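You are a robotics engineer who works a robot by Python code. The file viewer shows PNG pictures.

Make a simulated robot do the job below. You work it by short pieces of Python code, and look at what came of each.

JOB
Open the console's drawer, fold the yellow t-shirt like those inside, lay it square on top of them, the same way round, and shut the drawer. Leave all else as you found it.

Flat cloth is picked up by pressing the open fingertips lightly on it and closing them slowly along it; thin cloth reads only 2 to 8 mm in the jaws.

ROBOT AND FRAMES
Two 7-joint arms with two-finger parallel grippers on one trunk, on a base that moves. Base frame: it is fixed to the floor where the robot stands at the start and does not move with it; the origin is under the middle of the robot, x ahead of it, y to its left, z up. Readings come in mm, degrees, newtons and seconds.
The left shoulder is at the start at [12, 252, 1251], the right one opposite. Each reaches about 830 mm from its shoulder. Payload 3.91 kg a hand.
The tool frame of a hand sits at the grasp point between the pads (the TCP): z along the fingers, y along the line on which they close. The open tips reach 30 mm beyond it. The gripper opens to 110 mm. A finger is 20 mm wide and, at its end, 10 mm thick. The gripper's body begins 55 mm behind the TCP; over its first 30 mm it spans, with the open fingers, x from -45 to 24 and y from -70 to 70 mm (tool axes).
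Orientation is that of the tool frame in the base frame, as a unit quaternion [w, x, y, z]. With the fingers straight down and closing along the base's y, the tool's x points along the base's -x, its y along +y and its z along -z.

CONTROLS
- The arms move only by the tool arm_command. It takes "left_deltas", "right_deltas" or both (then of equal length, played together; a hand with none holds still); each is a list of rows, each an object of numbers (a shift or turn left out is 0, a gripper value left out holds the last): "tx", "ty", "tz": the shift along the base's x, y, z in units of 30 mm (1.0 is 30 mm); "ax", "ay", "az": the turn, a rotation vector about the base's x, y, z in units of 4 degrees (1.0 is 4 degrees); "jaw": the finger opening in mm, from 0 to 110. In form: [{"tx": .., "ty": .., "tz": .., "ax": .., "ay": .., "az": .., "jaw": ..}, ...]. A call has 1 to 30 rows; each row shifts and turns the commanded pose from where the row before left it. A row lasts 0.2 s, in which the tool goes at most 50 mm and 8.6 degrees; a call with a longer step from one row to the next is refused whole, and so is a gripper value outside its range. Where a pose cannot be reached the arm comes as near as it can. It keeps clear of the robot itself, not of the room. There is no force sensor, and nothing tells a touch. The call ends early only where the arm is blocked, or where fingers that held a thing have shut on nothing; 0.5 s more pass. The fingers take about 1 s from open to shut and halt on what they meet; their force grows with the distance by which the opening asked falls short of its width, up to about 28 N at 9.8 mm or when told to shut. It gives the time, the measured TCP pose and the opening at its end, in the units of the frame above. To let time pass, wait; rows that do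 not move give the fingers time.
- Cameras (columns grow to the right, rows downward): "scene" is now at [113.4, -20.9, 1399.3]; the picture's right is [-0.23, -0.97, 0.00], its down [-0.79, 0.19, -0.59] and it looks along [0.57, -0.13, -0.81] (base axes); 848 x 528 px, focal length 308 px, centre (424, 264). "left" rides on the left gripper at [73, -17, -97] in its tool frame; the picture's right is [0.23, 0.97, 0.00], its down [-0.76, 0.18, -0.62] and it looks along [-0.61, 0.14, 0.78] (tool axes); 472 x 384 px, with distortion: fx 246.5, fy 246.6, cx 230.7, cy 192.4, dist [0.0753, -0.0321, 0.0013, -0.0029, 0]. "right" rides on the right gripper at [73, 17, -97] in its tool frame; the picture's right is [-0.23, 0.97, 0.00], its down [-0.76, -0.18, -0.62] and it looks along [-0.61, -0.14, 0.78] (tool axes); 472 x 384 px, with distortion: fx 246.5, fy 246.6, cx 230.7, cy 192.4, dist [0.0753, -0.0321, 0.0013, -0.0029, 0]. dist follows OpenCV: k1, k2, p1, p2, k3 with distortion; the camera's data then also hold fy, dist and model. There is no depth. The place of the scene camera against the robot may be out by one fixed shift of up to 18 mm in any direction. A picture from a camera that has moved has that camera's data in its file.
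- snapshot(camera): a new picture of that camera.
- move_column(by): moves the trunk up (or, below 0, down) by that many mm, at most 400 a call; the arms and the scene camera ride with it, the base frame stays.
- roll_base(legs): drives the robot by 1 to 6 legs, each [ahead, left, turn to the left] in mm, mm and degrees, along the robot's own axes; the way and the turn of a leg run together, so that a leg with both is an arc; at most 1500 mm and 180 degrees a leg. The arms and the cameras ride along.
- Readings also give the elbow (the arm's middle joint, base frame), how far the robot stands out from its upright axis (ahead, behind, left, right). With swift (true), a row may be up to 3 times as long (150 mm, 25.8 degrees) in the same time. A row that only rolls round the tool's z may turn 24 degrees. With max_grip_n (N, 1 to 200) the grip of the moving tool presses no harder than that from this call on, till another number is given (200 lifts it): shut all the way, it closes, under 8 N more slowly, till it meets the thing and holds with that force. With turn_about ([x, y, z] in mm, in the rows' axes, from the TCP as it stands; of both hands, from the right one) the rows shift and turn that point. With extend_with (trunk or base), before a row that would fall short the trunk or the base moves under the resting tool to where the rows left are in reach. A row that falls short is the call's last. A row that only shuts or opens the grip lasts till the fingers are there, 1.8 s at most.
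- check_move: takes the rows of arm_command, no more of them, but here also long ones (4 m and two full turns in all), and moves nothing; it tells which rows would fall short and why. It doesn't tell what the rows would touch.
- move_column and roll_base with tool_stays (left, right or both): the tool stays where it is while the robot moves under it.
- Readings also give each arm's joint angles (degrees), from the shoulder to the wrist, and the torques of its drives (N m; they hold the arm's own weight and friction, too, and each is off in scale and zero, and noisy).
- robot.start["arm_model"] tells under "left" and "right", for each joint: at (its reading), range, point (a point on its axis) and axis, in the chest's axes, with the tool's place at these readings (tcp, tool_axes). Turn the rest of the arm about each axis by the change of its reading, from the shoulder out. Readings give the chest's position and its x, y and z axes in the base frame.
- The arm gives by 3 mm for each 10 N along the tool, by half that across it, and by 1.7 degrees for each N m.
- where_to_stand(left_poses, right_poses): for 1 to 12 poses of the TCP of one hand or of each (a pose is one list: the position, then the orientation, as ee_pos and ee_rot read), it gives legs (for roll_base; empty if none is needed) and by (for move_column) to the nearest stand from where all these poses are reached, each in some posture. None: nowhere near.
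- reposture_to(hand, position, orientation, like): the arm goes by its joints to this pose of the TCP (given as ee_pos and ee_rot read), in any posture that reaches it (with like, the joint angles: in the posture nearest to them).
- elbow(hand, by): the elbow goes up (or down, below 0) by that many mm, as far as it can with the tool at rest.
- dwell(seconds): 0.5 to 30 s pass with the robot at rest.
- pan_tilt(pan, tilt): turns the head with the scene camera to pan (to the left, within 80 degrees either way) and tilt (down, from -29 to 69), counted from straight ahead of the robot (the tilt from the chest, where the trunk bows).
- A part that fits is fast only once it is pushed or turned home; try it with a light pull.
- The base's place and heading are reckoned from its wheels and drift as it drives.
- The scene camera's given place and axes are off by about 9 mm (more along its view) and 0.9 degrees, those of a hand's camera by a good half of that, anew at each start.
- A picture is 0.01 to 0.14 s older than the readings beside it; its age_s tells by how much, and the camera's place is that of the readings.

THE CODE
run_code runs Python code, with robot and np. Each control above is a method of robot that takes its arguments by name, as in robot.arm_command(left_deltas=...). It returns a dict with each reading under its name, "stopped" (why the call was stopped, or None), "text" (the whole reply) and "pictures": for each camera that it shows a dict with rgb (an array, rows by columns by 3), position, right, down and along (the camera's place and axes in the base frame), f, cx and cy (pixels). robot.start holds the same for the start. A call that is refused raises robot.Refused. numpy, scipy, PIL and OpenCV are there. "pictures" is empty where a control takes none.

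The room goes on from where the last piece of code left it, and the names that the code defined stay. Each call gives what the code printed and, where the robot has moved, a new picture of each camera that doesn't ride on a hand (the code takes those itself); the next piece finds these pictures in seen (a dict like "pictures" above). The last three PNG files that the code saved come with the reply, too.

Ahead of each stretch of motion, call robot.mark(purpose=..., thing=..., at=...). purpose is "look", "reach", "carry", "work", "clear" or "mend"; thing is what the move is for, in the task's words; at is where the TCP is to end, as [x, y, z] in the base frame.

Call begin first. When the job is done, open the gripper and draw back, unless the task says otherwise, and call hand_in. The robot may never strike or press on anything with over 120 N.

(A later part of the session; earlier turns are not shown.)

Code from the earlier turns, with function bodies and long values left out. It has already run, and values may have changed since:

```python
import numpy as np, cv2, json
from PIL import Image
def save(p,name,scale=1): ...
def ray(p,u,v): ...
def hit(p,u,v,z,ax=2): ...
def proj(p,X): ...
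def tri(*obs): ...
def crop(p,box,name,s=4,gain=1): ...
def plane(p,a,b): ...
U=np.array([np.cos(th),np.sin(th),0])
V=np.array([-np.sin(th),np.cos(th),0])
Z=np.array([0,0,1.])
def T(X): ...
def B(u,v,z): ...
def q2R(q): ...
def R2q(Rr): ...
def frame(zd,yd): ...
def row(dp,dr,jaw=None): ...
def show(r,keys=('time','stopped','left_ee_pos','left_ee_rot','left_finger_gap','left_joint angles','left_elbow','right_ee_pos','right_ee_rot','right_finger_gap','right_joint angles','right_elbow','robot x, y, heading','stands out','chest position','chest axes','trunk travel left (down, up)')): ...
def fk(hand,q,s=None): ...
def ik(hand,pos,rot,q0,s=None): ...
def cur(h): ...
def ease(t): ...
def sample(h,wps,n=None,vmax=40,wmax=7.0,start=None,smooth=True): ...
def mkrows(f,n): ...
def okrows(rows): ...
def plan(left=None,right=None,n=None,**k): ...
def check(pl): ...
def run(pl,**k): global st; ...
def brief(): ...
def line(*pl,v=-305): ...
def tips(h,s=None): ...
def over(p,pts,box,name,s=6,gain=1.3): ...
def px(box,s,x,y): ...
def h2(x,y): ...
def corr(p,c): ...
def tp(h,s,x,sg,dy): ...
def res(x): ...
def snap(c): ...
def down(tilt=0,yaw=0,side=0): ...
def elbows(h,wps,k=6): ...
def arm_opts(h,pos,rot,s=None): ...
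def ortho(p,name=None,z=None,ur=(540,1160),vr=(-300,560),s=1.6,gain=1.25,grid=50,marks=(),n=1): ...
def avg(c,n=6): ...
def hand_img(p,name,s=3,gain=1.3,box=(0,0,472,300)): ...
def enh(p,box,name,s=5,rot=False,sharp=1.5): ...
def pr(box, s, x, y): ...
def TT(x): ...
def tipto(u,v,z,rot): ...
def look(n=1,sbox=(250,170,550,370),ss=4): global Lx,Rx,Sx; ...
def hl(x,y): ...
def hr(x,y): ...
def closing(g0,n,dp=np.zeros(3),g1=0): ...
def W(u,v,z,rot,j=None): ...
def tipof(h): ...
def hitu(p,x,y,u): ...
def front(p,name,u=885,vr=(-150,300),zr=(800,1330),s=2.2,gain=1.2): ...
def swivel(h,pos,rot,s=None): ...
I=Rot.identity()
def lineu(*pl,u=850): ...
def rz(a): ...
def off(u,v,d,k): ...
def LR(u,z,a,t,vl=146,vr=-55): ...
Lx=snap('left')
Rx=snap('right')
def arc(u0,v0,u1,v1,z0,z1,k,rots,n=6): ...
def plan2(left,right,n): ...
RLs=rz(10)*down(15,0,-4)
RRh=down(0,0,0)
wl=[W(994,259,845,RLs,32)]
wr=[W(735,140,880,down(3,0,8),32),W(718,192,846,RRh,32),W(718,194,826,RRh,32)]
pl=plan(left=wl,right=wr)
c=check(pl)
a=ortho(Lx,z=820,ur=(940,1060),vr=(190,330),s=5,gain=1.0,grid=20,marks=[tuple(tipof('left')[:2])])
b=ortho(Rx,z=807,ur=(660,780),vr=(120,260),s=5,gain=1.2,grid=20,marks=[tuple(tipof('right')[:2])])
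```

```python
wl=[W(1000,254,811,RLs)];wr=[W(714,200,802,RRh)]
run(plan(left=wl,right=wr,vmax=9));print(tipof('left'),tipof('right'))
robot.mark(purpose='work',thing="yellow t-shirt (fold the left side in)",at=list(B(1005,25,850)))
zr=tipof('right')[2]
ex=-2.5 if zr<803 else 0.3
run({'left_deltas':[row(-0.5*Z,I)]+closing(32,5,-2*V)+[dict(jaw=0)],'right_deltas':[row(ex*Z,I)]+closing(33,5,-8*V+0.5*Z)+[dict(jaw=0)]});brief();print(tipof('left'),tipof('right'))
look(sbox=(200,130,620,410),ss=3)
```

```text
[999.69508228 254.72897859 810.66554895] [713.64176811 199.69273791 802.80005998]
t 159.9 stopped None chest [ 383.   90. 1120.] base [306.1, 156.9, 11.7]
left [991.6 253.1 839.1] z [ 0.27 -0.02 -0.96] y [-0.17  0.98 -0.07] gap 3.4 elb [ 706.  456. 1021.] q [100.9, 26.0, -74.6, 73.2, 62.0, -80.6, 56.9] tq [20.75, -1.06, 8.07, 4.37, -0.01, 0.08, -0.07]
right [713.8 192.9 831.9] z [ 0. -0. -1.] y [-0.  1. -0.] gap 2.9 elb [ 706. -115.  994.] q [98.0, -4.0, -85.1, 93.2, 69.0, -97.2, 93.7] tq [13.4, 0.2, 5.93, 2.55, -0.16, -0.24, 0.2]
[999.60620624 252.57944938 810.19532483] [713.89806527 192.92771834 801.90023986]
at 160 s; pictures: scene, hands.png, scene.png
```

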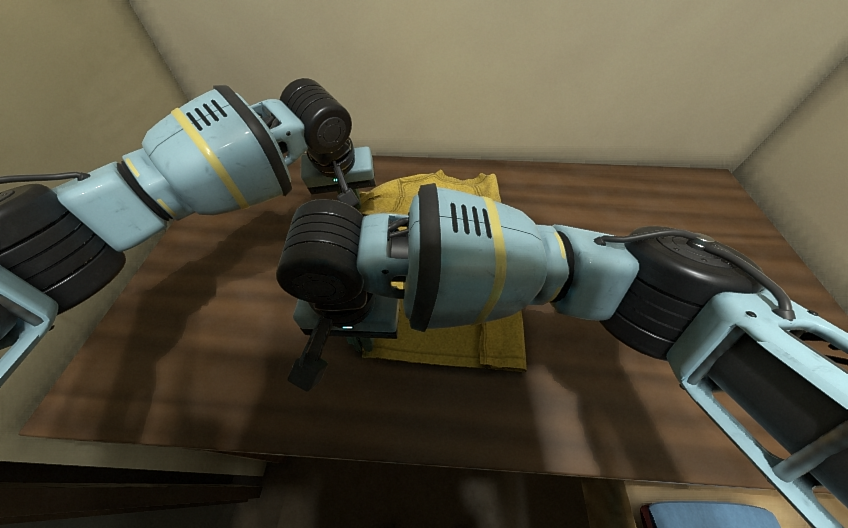

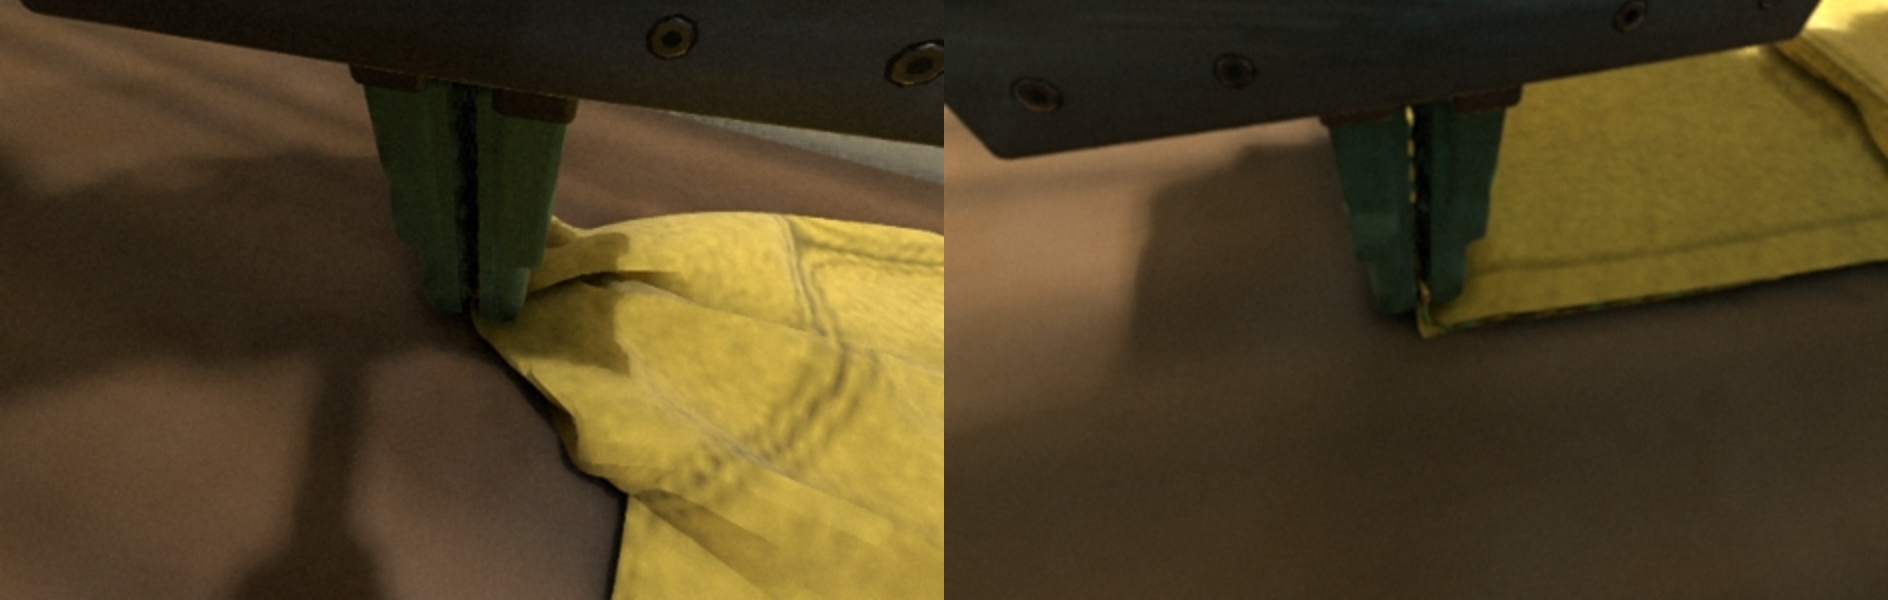

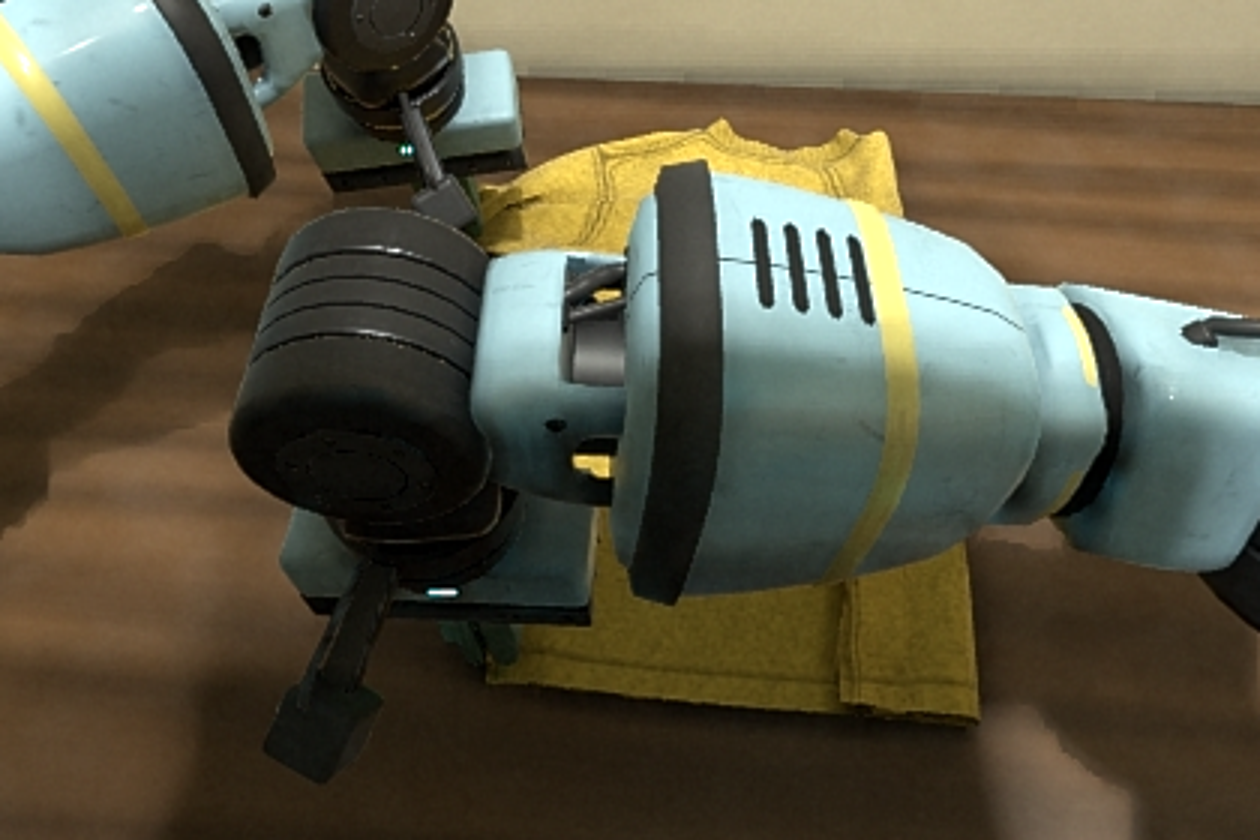

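```python
wr=arc(714,193,712,84,806,823,.8,[RRh,down(0,0,30)])
wl=arc(1000,253,1002,40,813,838,.8,[RLs,rz(-15)*down(26,0,12)])
pl=plan2(wl,wr,18);c=check(pl);print(c)
if c[1].startswith('every'): run(pl);brief();print(tipof('left'),tipof('right'))
look(sbox=(260,130,680,410),ss=3)
ortho(Sx,'a.png',z=812,ur=(640,1160),vr=(-150,320),s=2.2)
```

```text
(18, 'every row is in reach')
t 163.9 stopped None chest [ 384.   90. 1119.] base [306.1, 156.9, 11.7]
left [987.9  38.2 864. ] z [ 0.47  0.06 -0.88] y [0.25 0.95 0.21] gap 3.4 elb [ 729.  283. 1050.] q [108.4, -4.0, -86.8, 57.3, 51.7, -78.5, 47.8] tq [21.19, -2.94, 7.69, 3.63, -0.2, -0.04, -0.14]
right [712.7  67.5 847.8] z [-0.    0.5  -0.87] y [0.   0.87 0.5 ] gap 2.9 elb [ 644. -321.  948.] q [84.2, 32.4, -70.8, 123.3, 69.3, -74.9, 81.7] tq [13.49, 2.26, 5.87, 2.84, 0.01, 0.3, 0.17]
[1002.13017471   40.15096761  837.64609281] [712.5365997   82.41281025 821.79332614]
at 164 s; pictures: scene, hands.png, scene.png, a.png
```

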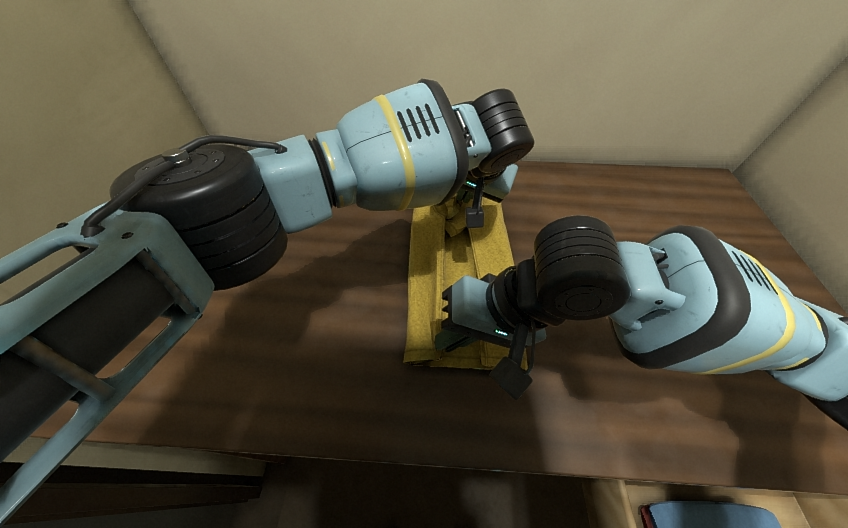

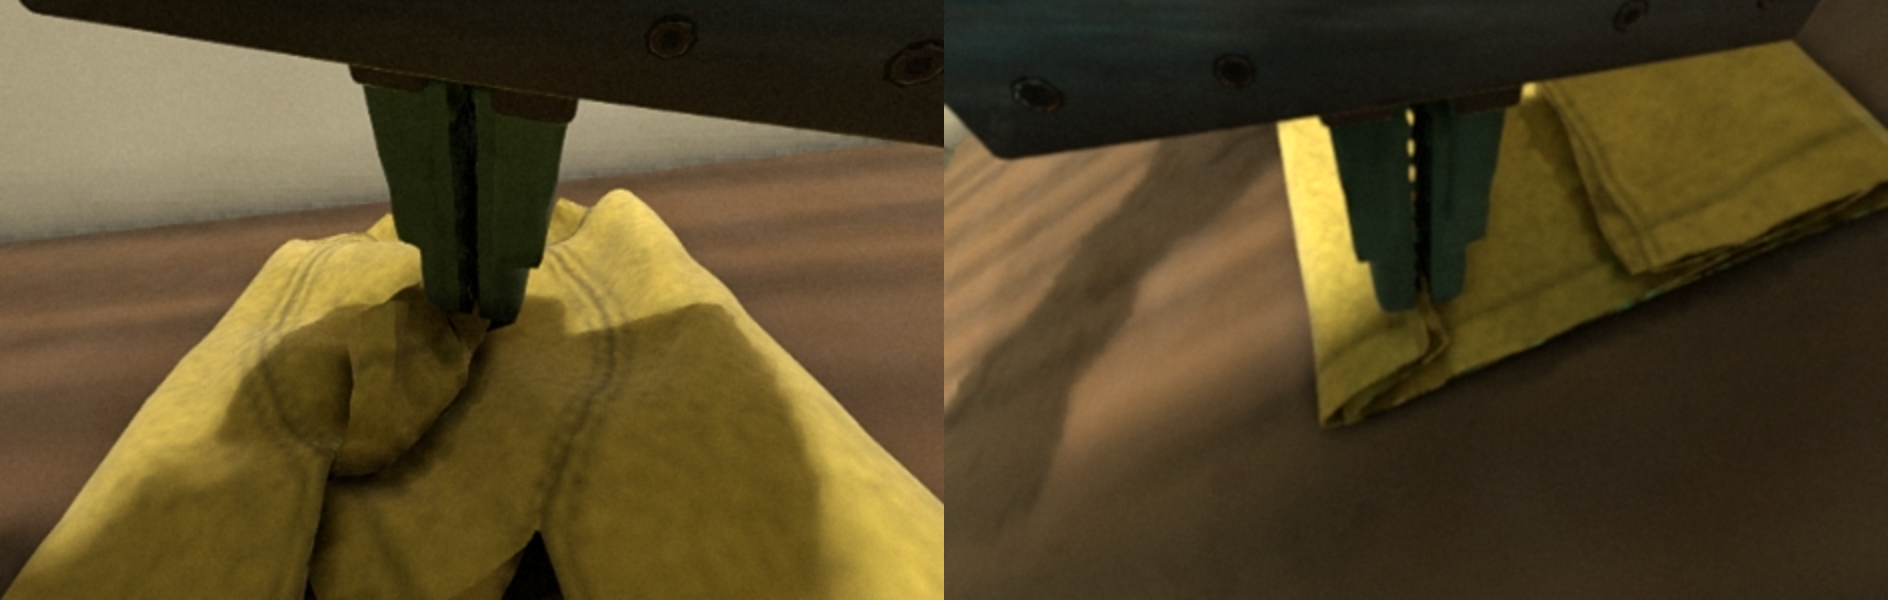

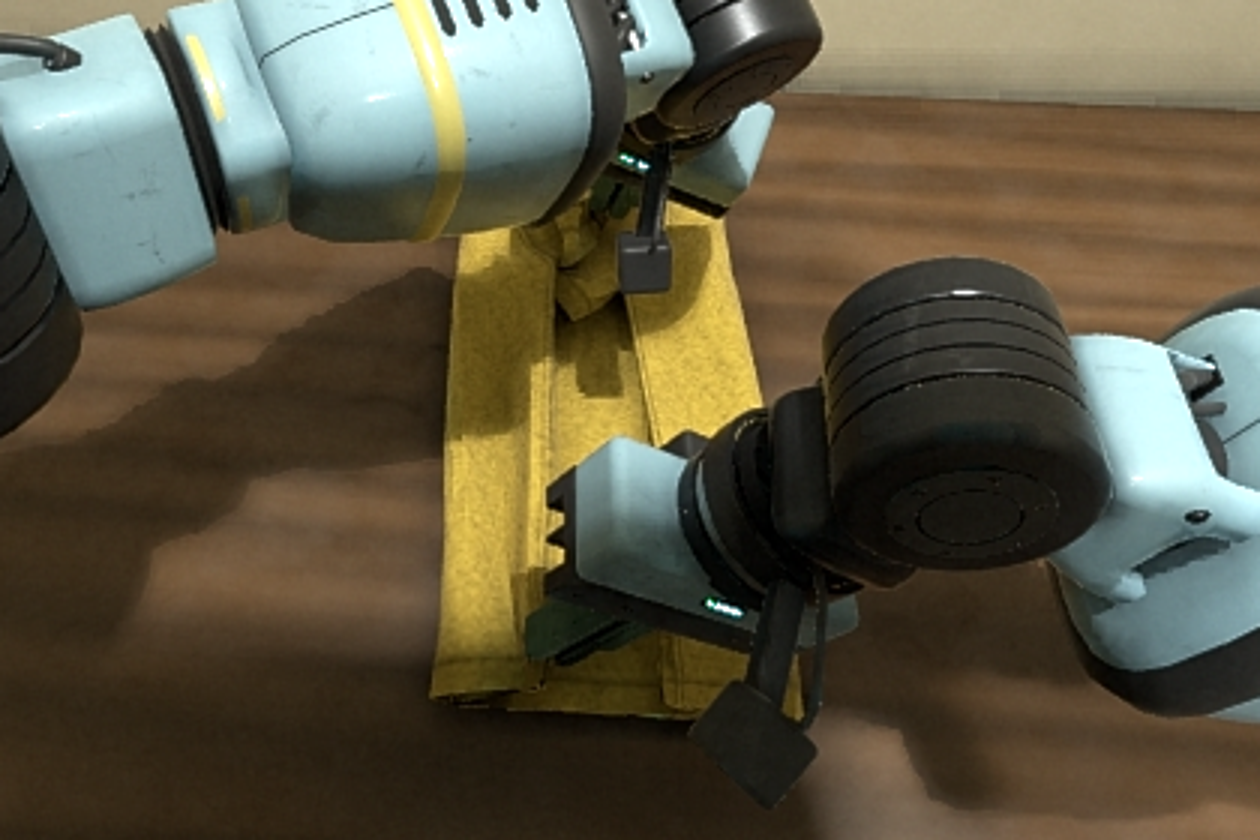

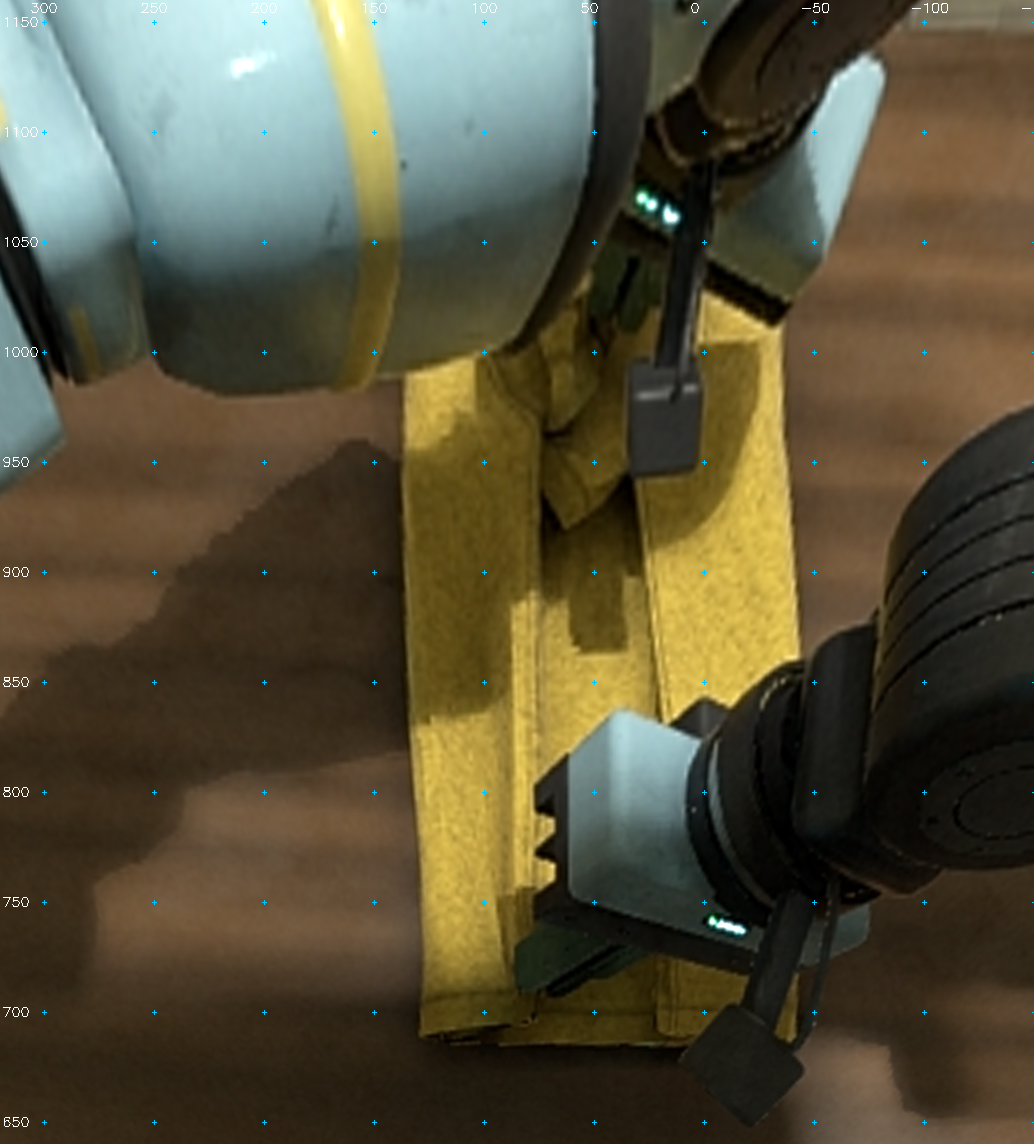

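```python
robot.mark(purpose='clear',thing="yellow t-shirt's left side",at=list(tipto(1000,200,910,down(25,0,-20))))
run({'left_deltas':[row(-2*V-4*Z,I),row(-2*V-1*Z,I,12),row(-3*V+4*Z,I,24),row(-3*V+10*Z,I,30),row(-1*V+16*Z,I,32)],
     'right_deltas':[row(1*V-2*Z,I),row(-3*V+2*Z,I,12),row(-4*V+4*Z,I,24),row(-4*V+10*Z,I,30),row(-4*V+16*Z,I,32)]})
wl=[W(1000,80,905,down(28,-5,0),36),W(1030,200,895,down(30,0,-25),40)]
wr=[W(780,0,900,down(10,0,28),36),W(1030,-105,895,down(30,0,25),40)]
pl=plan(left=wl,right=wr);c=check(pl);print(c);elbows('left',wl,3);elbows('right',wr,3)
robot.mark(purpose='reach',thing="yellow t-shirt's shoulder corners",at=list(wl[-1][0]))
if c[1].startswith('every'): run(pl);brief()
look(2,sbox=(260,130,680,410),ss=3)
ortho(Sx,'a.png',z=814,ur=(640,1160),vr=(-150,250),s=2.4)
```

```text
(11, 'every row is in reach')
   left [989.  27. 889.] [110.  -6. -85.  56.  53. -80.  47.] 0.0 elb [ 729.  272. 1063.]
   left [986.  79. 931.] [111.   6. -79.  71.  54. -84.  59.] 0.0 elb [ 737.  342. 1069.]
   left [999. 140. 930.] [106.  19. -73.  80.  57. -75.  60.] 0.0 elb [ 724.  419. 1046.]
   left [1015.  211.  919.] [ 99.  31. -66.  83.  63. -63.  55.] 0.0 elb [ 694.  485. 1020.]
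   right [713.  53. 878.] [ 87.  35. -69. 126.  74. -76.  82.] 0.0 elb [ 645. -333.  966.]
   right [788. -22. 926.] [ 93.  44. -62. 123.  76. -77.  74.] 0.0 elb [ 629. -380. 1008.]
   right [890. -75. 925.] [ 94.  45. -61. 108.  73. -72.  60.] 0.0 elb [ 628. -384. 1014.]
   right [1015. -116.  919.] [ 97.  37. -62.  81.  70. -63.  44.] 0.0 elb [ 661. -345. 1018.]
t 168.7 stopped None chest [ 384.   90. 1120.] base [306.1, 156.9, 11.7]
left [1014.9  211.3  918.1] z [ 0.5  -0.37 -0.78] y [ 0.    0.91 -0.42] gap 38.9 elb [ 694.  485. 1021.] q [99.5, 31.3, -66.5, 83.0, 63.6, -62.9, 55.4] tq [20.47, -0.64, 9.2, 4.42, 0.03, 0.55, -0.1]
right [1014.8 -115.6  918.4] z [ 0.5   0.37 -0.78] y [-0.    0.91  0.42] gap 39.4 elb [ 661. -345. 1017.] q [97.0, 36.8, -61.5, 81.1, 69.8, -63.0, 43.6] tq [19.18, 4.43, 6.91, 3.06, -0.22, 0.6, 0.32]
at 169 s; pictures: scene, hands.png, scene.png, a.png
```

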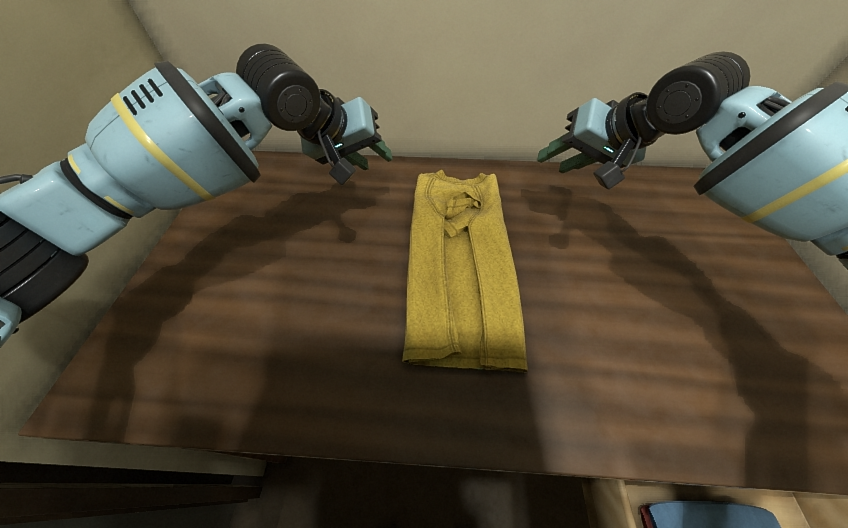

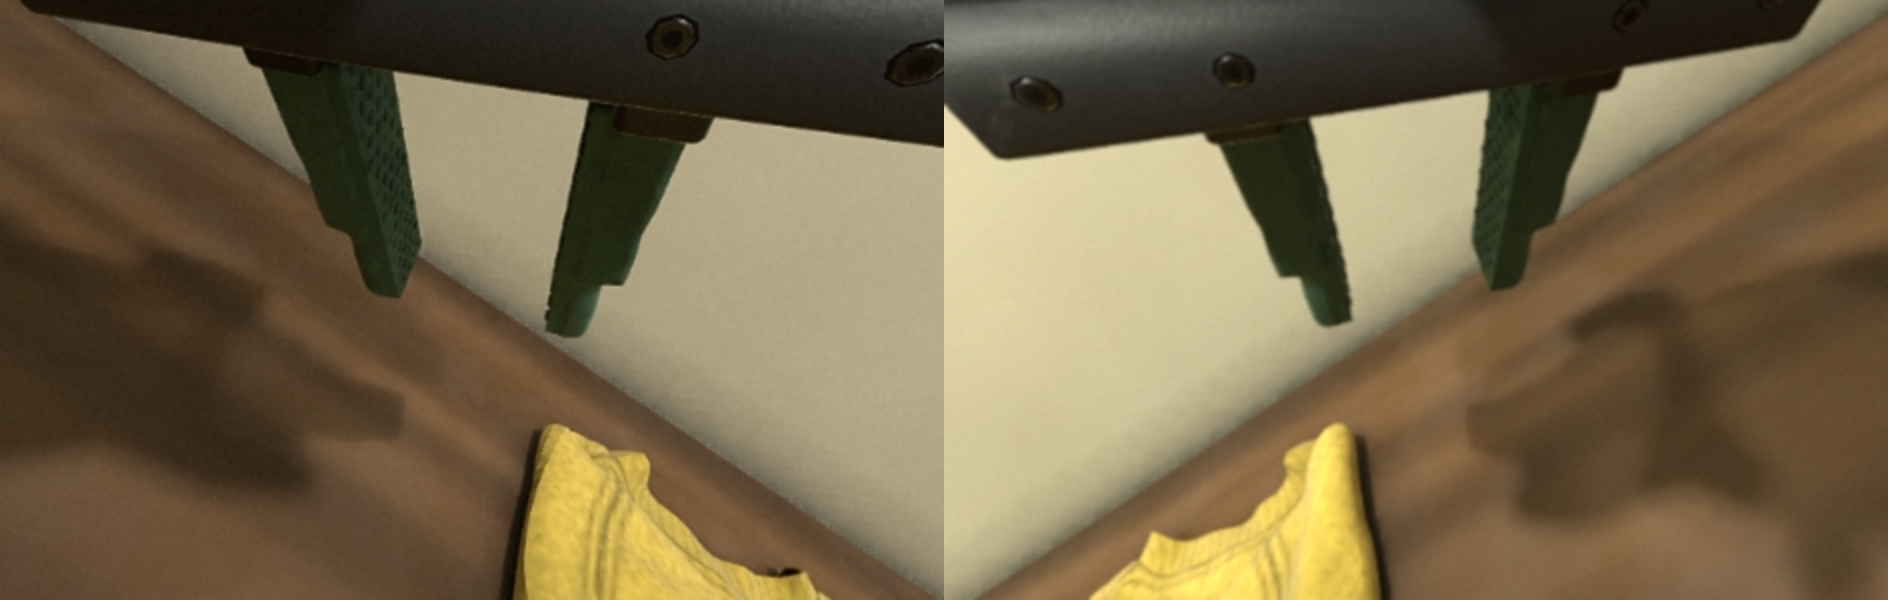

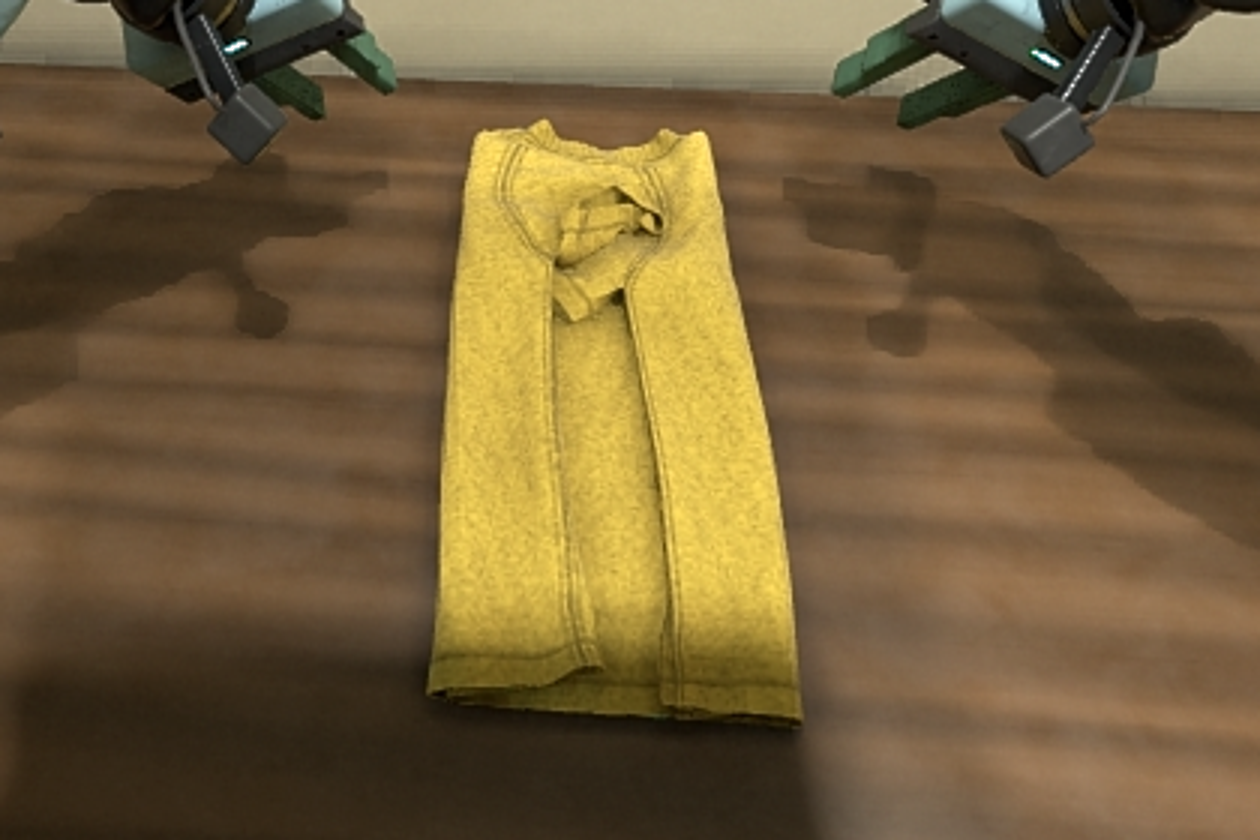

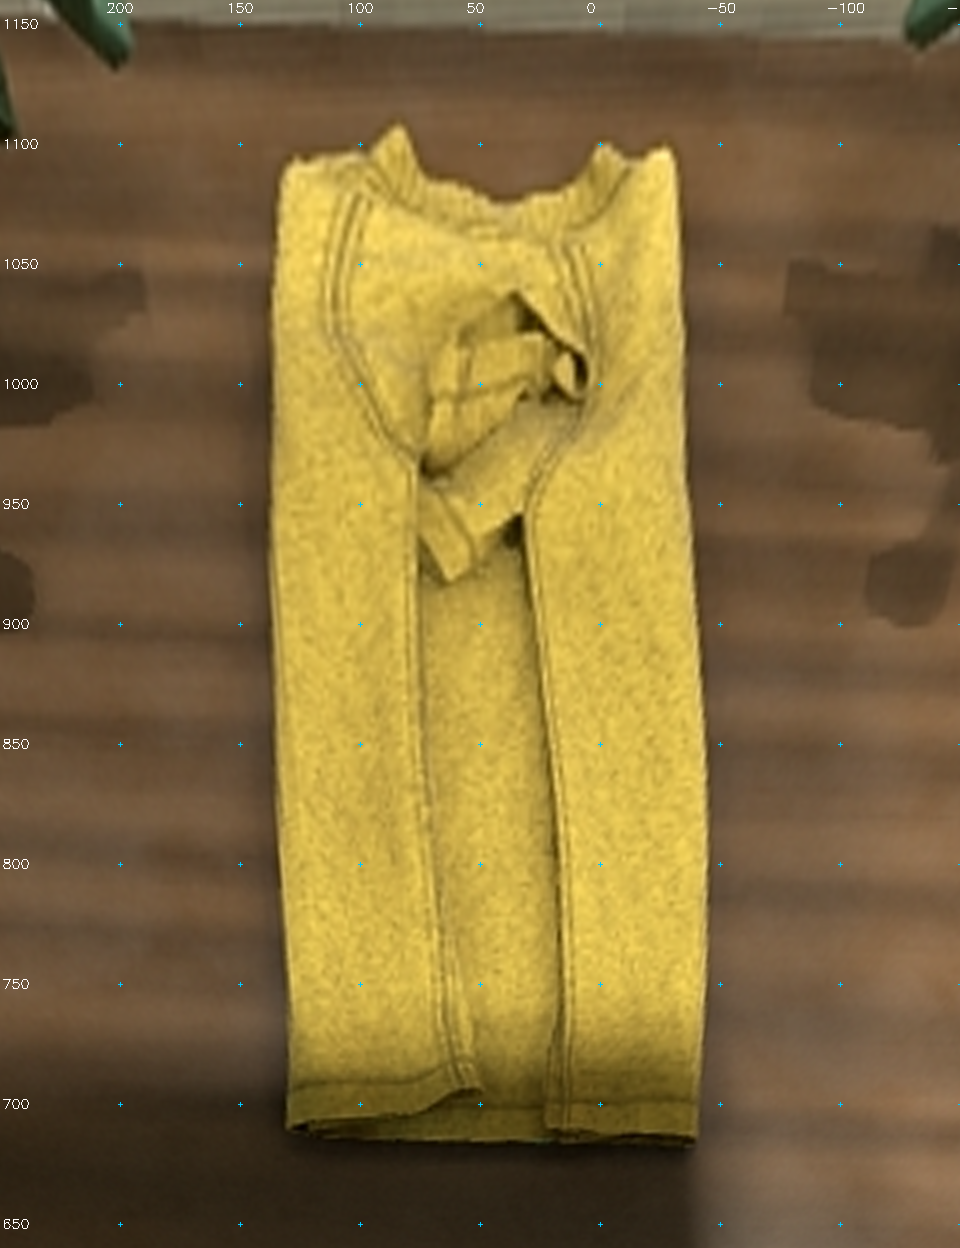

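```python
Sg=avg('scene',8);Lg,Rg=Lx,Rx
enh(Sg,(425,175,500,245),'a.png',14,False,.9)
bs=(260,130)
print('L corner',TT(tri((Sg,*px(bs,3,482,131)),(Lg,*hl(553,425)))))
print('R corner',TT(tri((Sg,*px(bs,3,701,131)),(Rg,*hr(1338,424)))))
print('L neck',TT(tri((Sg,*px(bs,3,544,119)),(Lg,*hl(645,455)),(Rg,*hr(1153,532)))))
print('R neck',TT(tri((Sg,*px(bs,3,665,128)),(Lg,*hl(803,572)),(Rg,*hr(1292,450)))))
print('L side',[T(hit(Lg,*hl(*a),810)) for a in((541,440),(528,510),(517,595))],'R side',[T(hit(Rg,*hr(*a),810)) for a in((1356,440),(1368,520),(1381,595))])
```

```text
L corner (array([1091. ,  128.3,  817. ]), [1.1, 1.1])
R corner (array([1091.6,  -25.6,  818.3]), [0.9, 0.9])
L neck (array([1100.9,   82.8,  820.8]), [2.1, 3.8, 2.7])
R neck (array([ 1.0926e+03, -7.0000e-01,  8.2160e+02]), [1.0, 3.3, 2.4])
L side [array([1088.,  129.,  810.]), array([1052.,  131.,  810.]), array([1021.,  132.,  810.])] R side [array([1084.,  -30.,  810.]), array([1042.,  -33.,  810.]), array([1014.,  -35.,  810.])]
at 169 s; pictures: a.png
```

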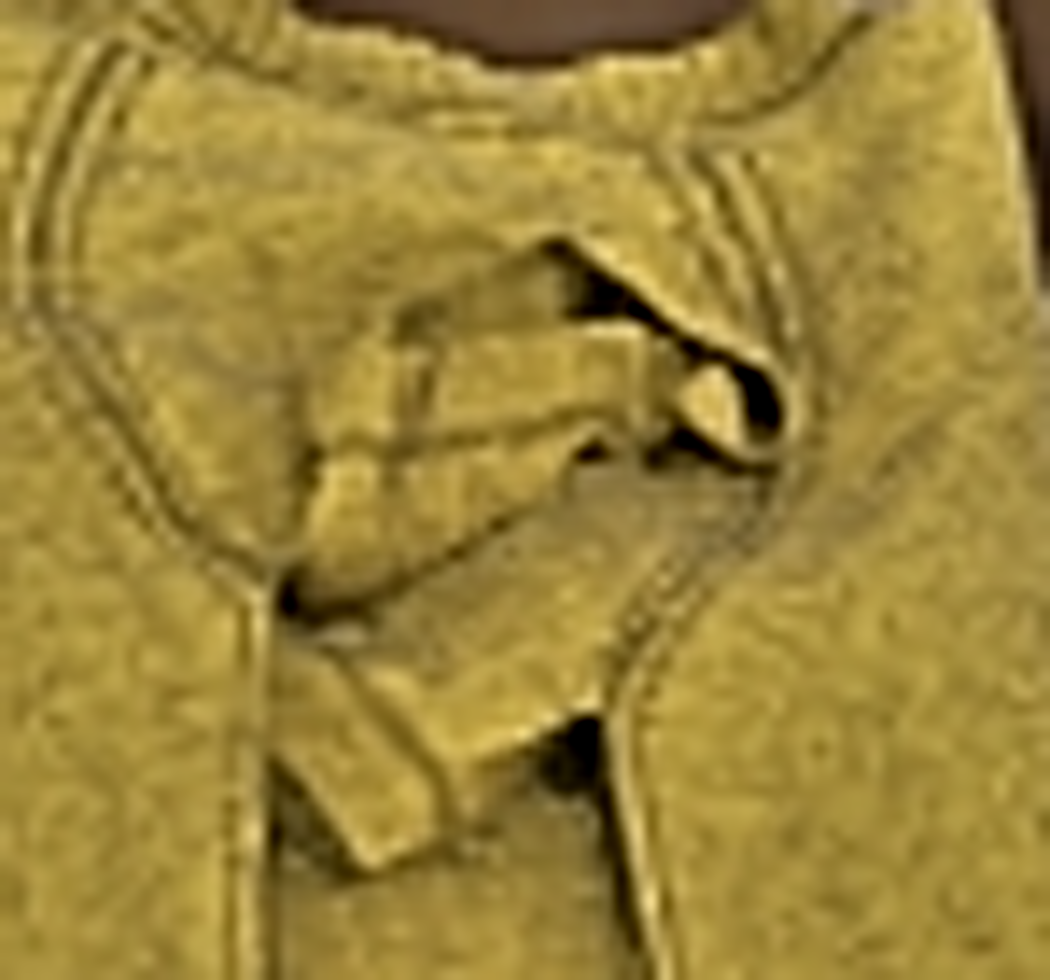

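```python
RLc=down(18,-10,0)
wl=[W(1000,66,862,RLc,28)]
pl=plan(left=wl,vmax=32);c=check(pl);print(c)
robot.mark(purpose='reach',thing="yellow t-shirt's doubled sleeve",at=list(tipto(1008,62,825,RLc)))
if c[1].startswith('every'): run(pl);brief()
Lh=avg('left',3);Rh_=avg('right',3)
bA=(130,20,340,220);enh(Lh,bA,'a.png',6,True,.8)
```

```text
(6, 'every row is in reach')
t 170.4 stopped None chest [ 384.   90. 1120.] base [306.1, 156.9, 11.7]
left [989.9  65.7 891. ] z [ 0.3  -0.   -0.95] y [0.16 0.99 0.05] gap 27.8 elb [ 734.  302. 1062.] q [109.9, -0.8, -79.7, 54.8, 62.0, -83.0, 46.2] tq [22.32, -2.51, 7.49, 3.4, 0.05, 0.1, -0.17]
right [1014.7 -115.2  918.5] z [ 0.5   0.37 -0.78] y [-0.    0.91  0.42] gap 39.4 elb [ 661. -345. 1017.] q [97.0, 36.9, -61.5, 81.2, 69.7, -63.0, 43.8] tq [19.28, 4.33, 7.03, 2.12, -0.18, 0.53, 0.29]
at 170 s; pictures: scene, a.png
```

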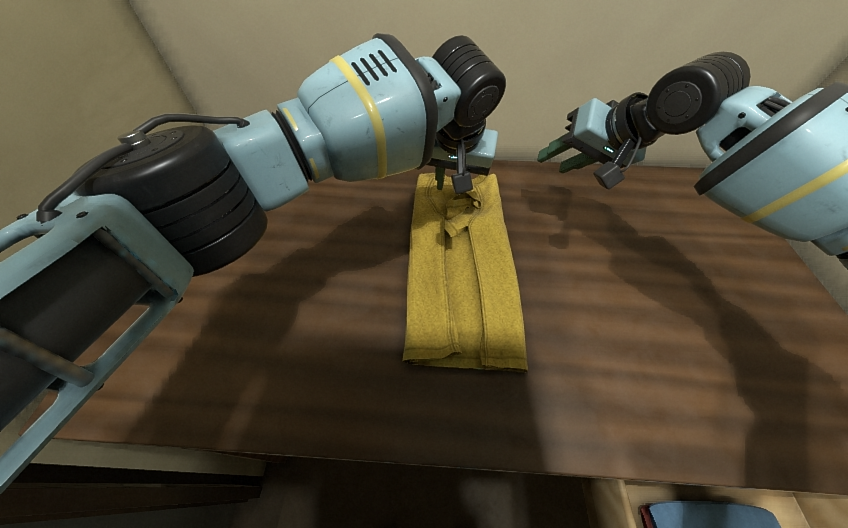

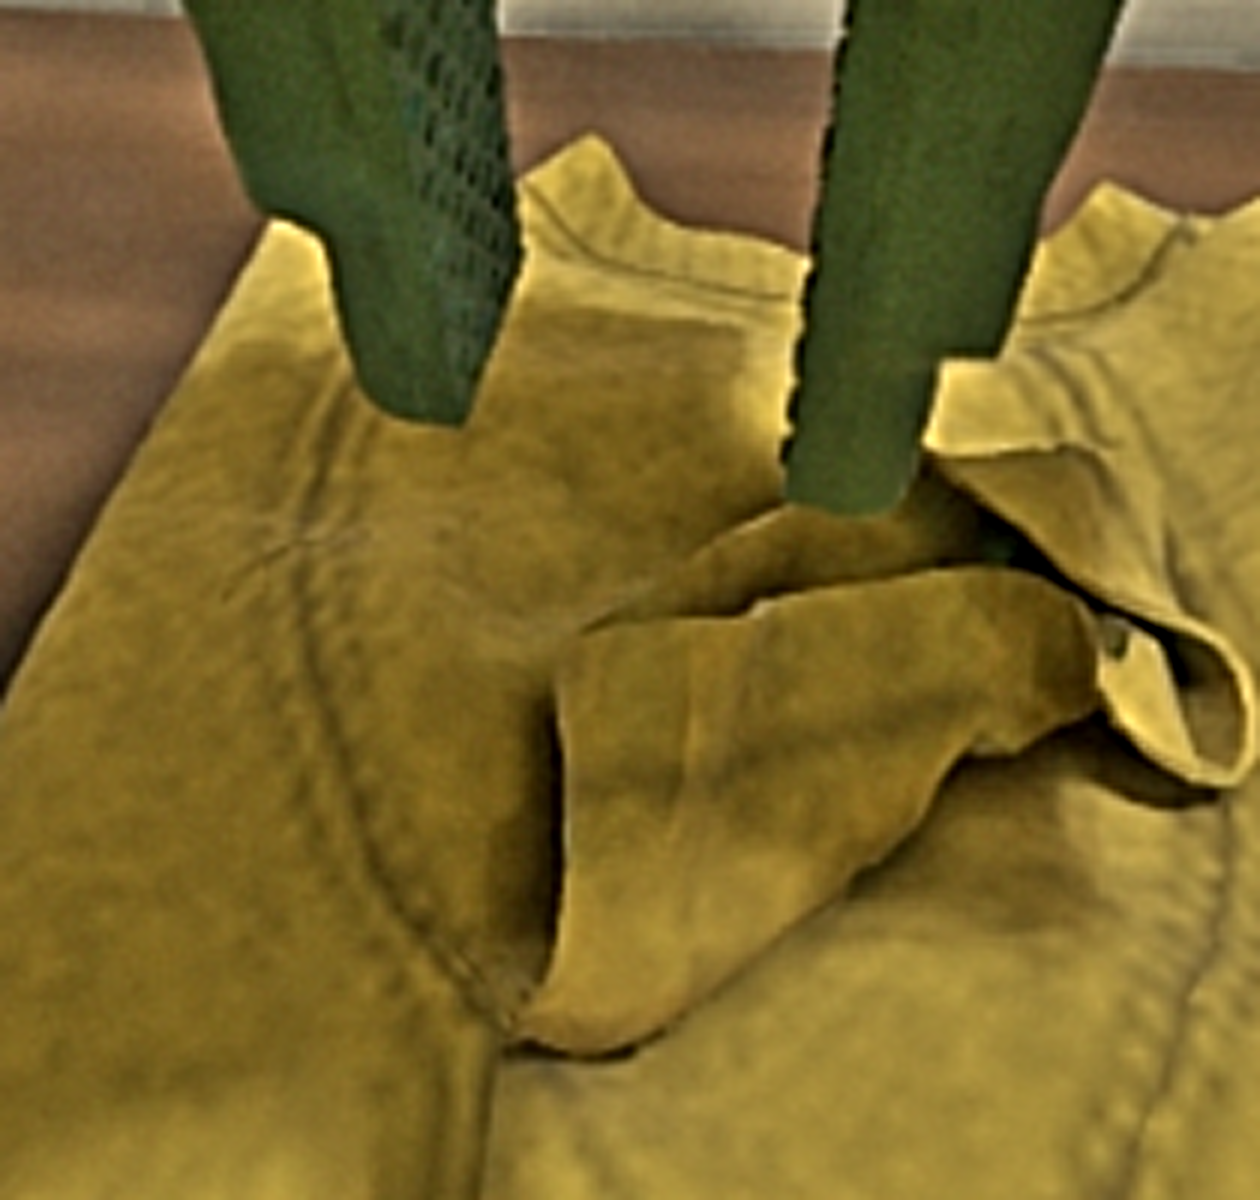

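```python
bq=(425,175)
for n,a,b in(('corner',(565,645),(325,350)),('seam x stitch',(690,778),(392,447)),('armpit',(508,1030),(275,590)),('cuff loop',(1225,787),(760,462)),('neck L',(593,133),None)):
    if b: print(n,TT(tri((Lh,*pr(bA,6,*a)),(Sg,*px(bq,14,*b)))))
    print('   ',[T(hit(Lh,*pr(bA,6,*a),z)) for z in(815,825,835)])
print(TT(tri((Lh,*pr(bA,6,593,133)),(Lg,*hl(645,455)),(Rg,*hr(1153,532)))),TT(tri((Lh,*pr(bA,6,593,133)),(Sg,*px((260,130),3,544,119)))))
crop(Rh_,(0,0,472,200),'b.png',3,1.0)
```

```text
corner (array([982.1,  71. , 844. ]), [0.5, 0.5])
    [array([1005.,   74.,  815.]), array([997.,  73., 825.]), array([990.,  72., 835.])]
seam x stitch (array([982.4,  60.1, 826.2]), [0.6, 0.6])
    [array([990.,  59., 815.]), array([983.,  59., 825.]), array([976.,  59., 835.])]
armpit (array([961.9,  75.2, 819. ]), [0.7, 0.7])
    [array([964.,  75., 815.]), array([959.,  74., 825.]), array([954.,  73., 835.])]
cuff loop (array([984.9,   9.4, 825. ]), [2.0, 2.0])
    [array([994.,   3., 815.]), array([987.,   7., 825.]), array([980.,  11., 835.])]
    [array([1114.,   82.,  815.]), array([1099.,   80.,  825.]), array([1083.,   79.,  835.])]
(array([1101.4,   81.2,  821.9]), [1.4, 2.5, 3.7]) (array([1104.5,   82.8,  819.1]), [2.7, 2.7])
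at 170 s; pictures: b.png
```

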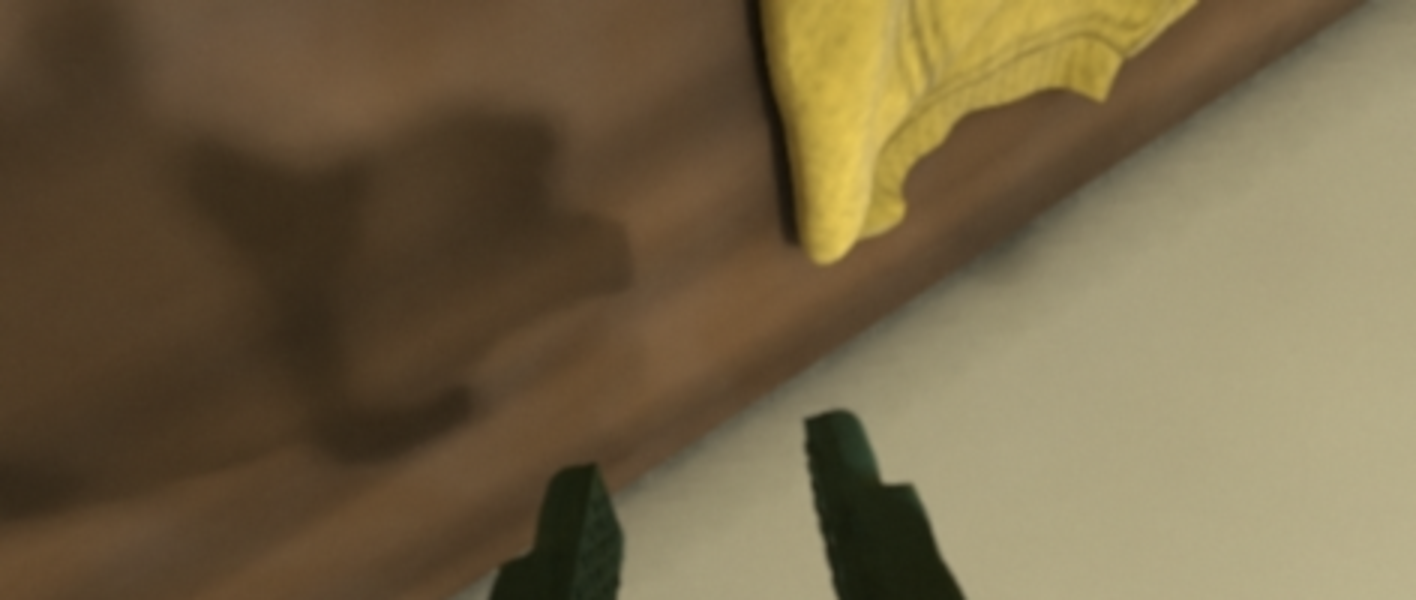

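```python
run(plan(left=[W(988,67,840,RLc),W(984,67,824,RLc)],vmax=10));print(tipof('left'))
Lx=snap('left');hand_img(Lx,'a.png',2,1.3)
robot.mark(purpose='work',thing="yellow t-shirt (smooth the doubled sleeve)",at=list(B(930,43,852)))
run({'left_deltas':closing(28,4,-3*V+1*Z)+[dict(jaw=0)]});brief()
Lx=snap('left');hand_img(Lx,'b.png',2,1.3)
```

```text
[984.9089962   67.00775265 823.6928186 ]
t 174.8 stopped None chest [ 384.   90. 1120.] base [306.1, 156.9, 11.7]
left [975.3  64.4 852.7] z [ 0.31  0.01 -0.95] y [0.16 0.99 0.06] gap 2.6 elb [ 730.  310. 1039.] q [106.0, 0.6, -81.3, 59.0, 58.6, -81.3, 49.8] tq [21.15, -2.62, 7.59, 3.85, -0.04, 0.12, -0.12]
right [1014.7 -115.7  918.5] z [ 0.5   0.37 -0.78] y [-0.    0.91  0.42] gap 39.4 elb [ 661. -345. 1017.] q [97.0, 36.9, -61.5, 81.2, 69.7, -63.0, 43.8] tq [19.15, 4.14, 7.04, 2.19, -0.19, 0.48, 0.17]
at 175 s; pictures: scene, a.png, b.png
```

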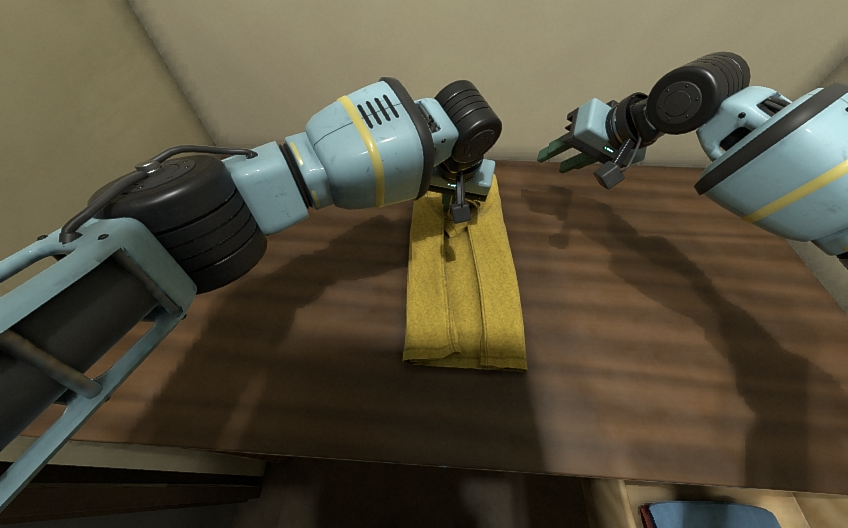

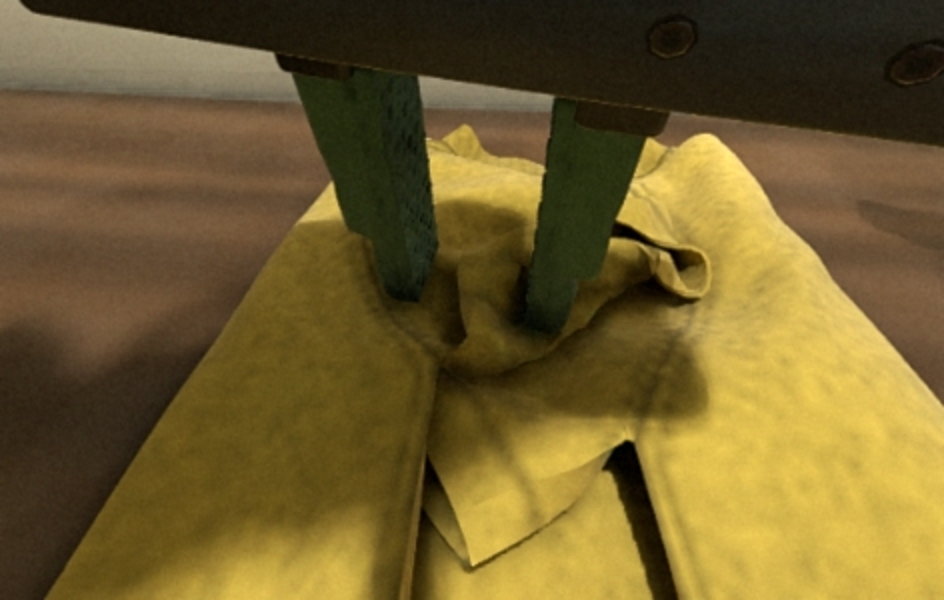

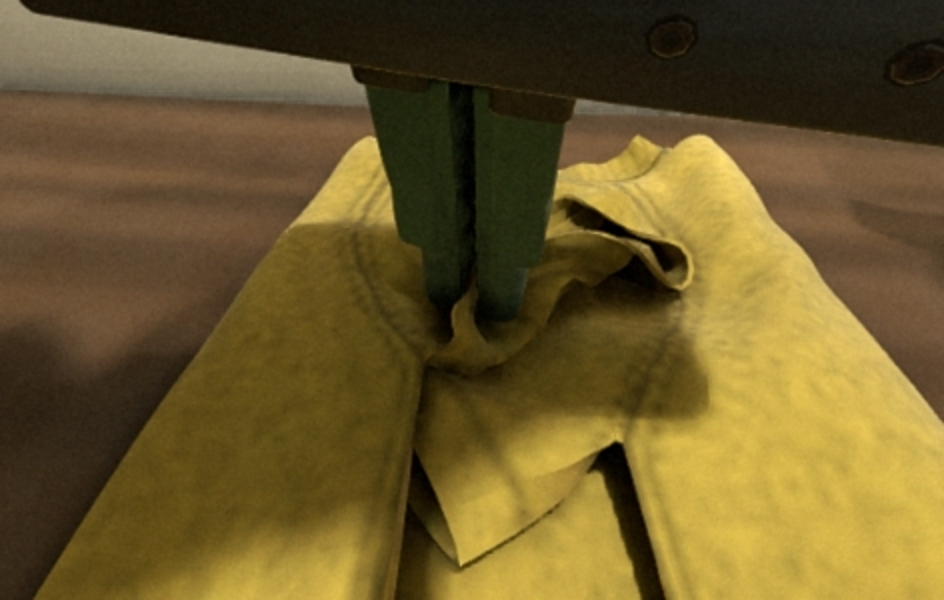

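```python
run(plan(left=[W(968,56,842,down(8,-25,0)),W(942,44,826,down(-2,-45,0))],vmax=10,wmax=5))
Lx=snap('left');hand_img(Lx,'a.png',2,1.3)
robot.mark(purpose='reach',thing="yellow t-shirt's shoulder corners",at=list(tipto(1030,170,885,down(30,0,-22))))
run({'left_deltas':[row(-2*U+1*Z,I,12),row(-2*U+5*Z,I,22),row(-2*U+14*Z,I,26)]})
run(plan(left=[W(950,70,885,down(10,-30,-5),30),W(1040,165,880,down(30,0,-22),36)]));brief()
look(2,sbox=(260,130,680,410),ss=3);enh(Sx,(425,175,500,245),'b.png',12,False,.9)
```

```text
t 180.8 stopped None chest [ 384.   90. 1118.] base [306.1, 156.9, 11.7]
left [1024.5  174.   904.6] z [ 0.5  -0.33 -0.8 ] y [ 0.01  0.93 -0.38] gap 34.8 elb [ 707.  446. 1012.] q [99.1, 24.0, -66.0, 77.5, 58.7, -64.9, 55.5] tq [21.6, -0.64, 8.61, 5.45, 0.15, 0.42, -0.14]
right [1014.7 -115.8  918.5] z [ 0.5   0.37 -0.78] y [-0.    0.91  0.42] gap 39.4 elb [ 661. -345. 1016.] q [97.2, 36.9, -61.4, 81.3, 69.7, -63.2, 43.8] tq [19.48, 3.47, 7.23, 2.67, -0.2, 0.54, 0.18]
at 181 s; pictures: scene, hands.png, scene.png, b.png
```

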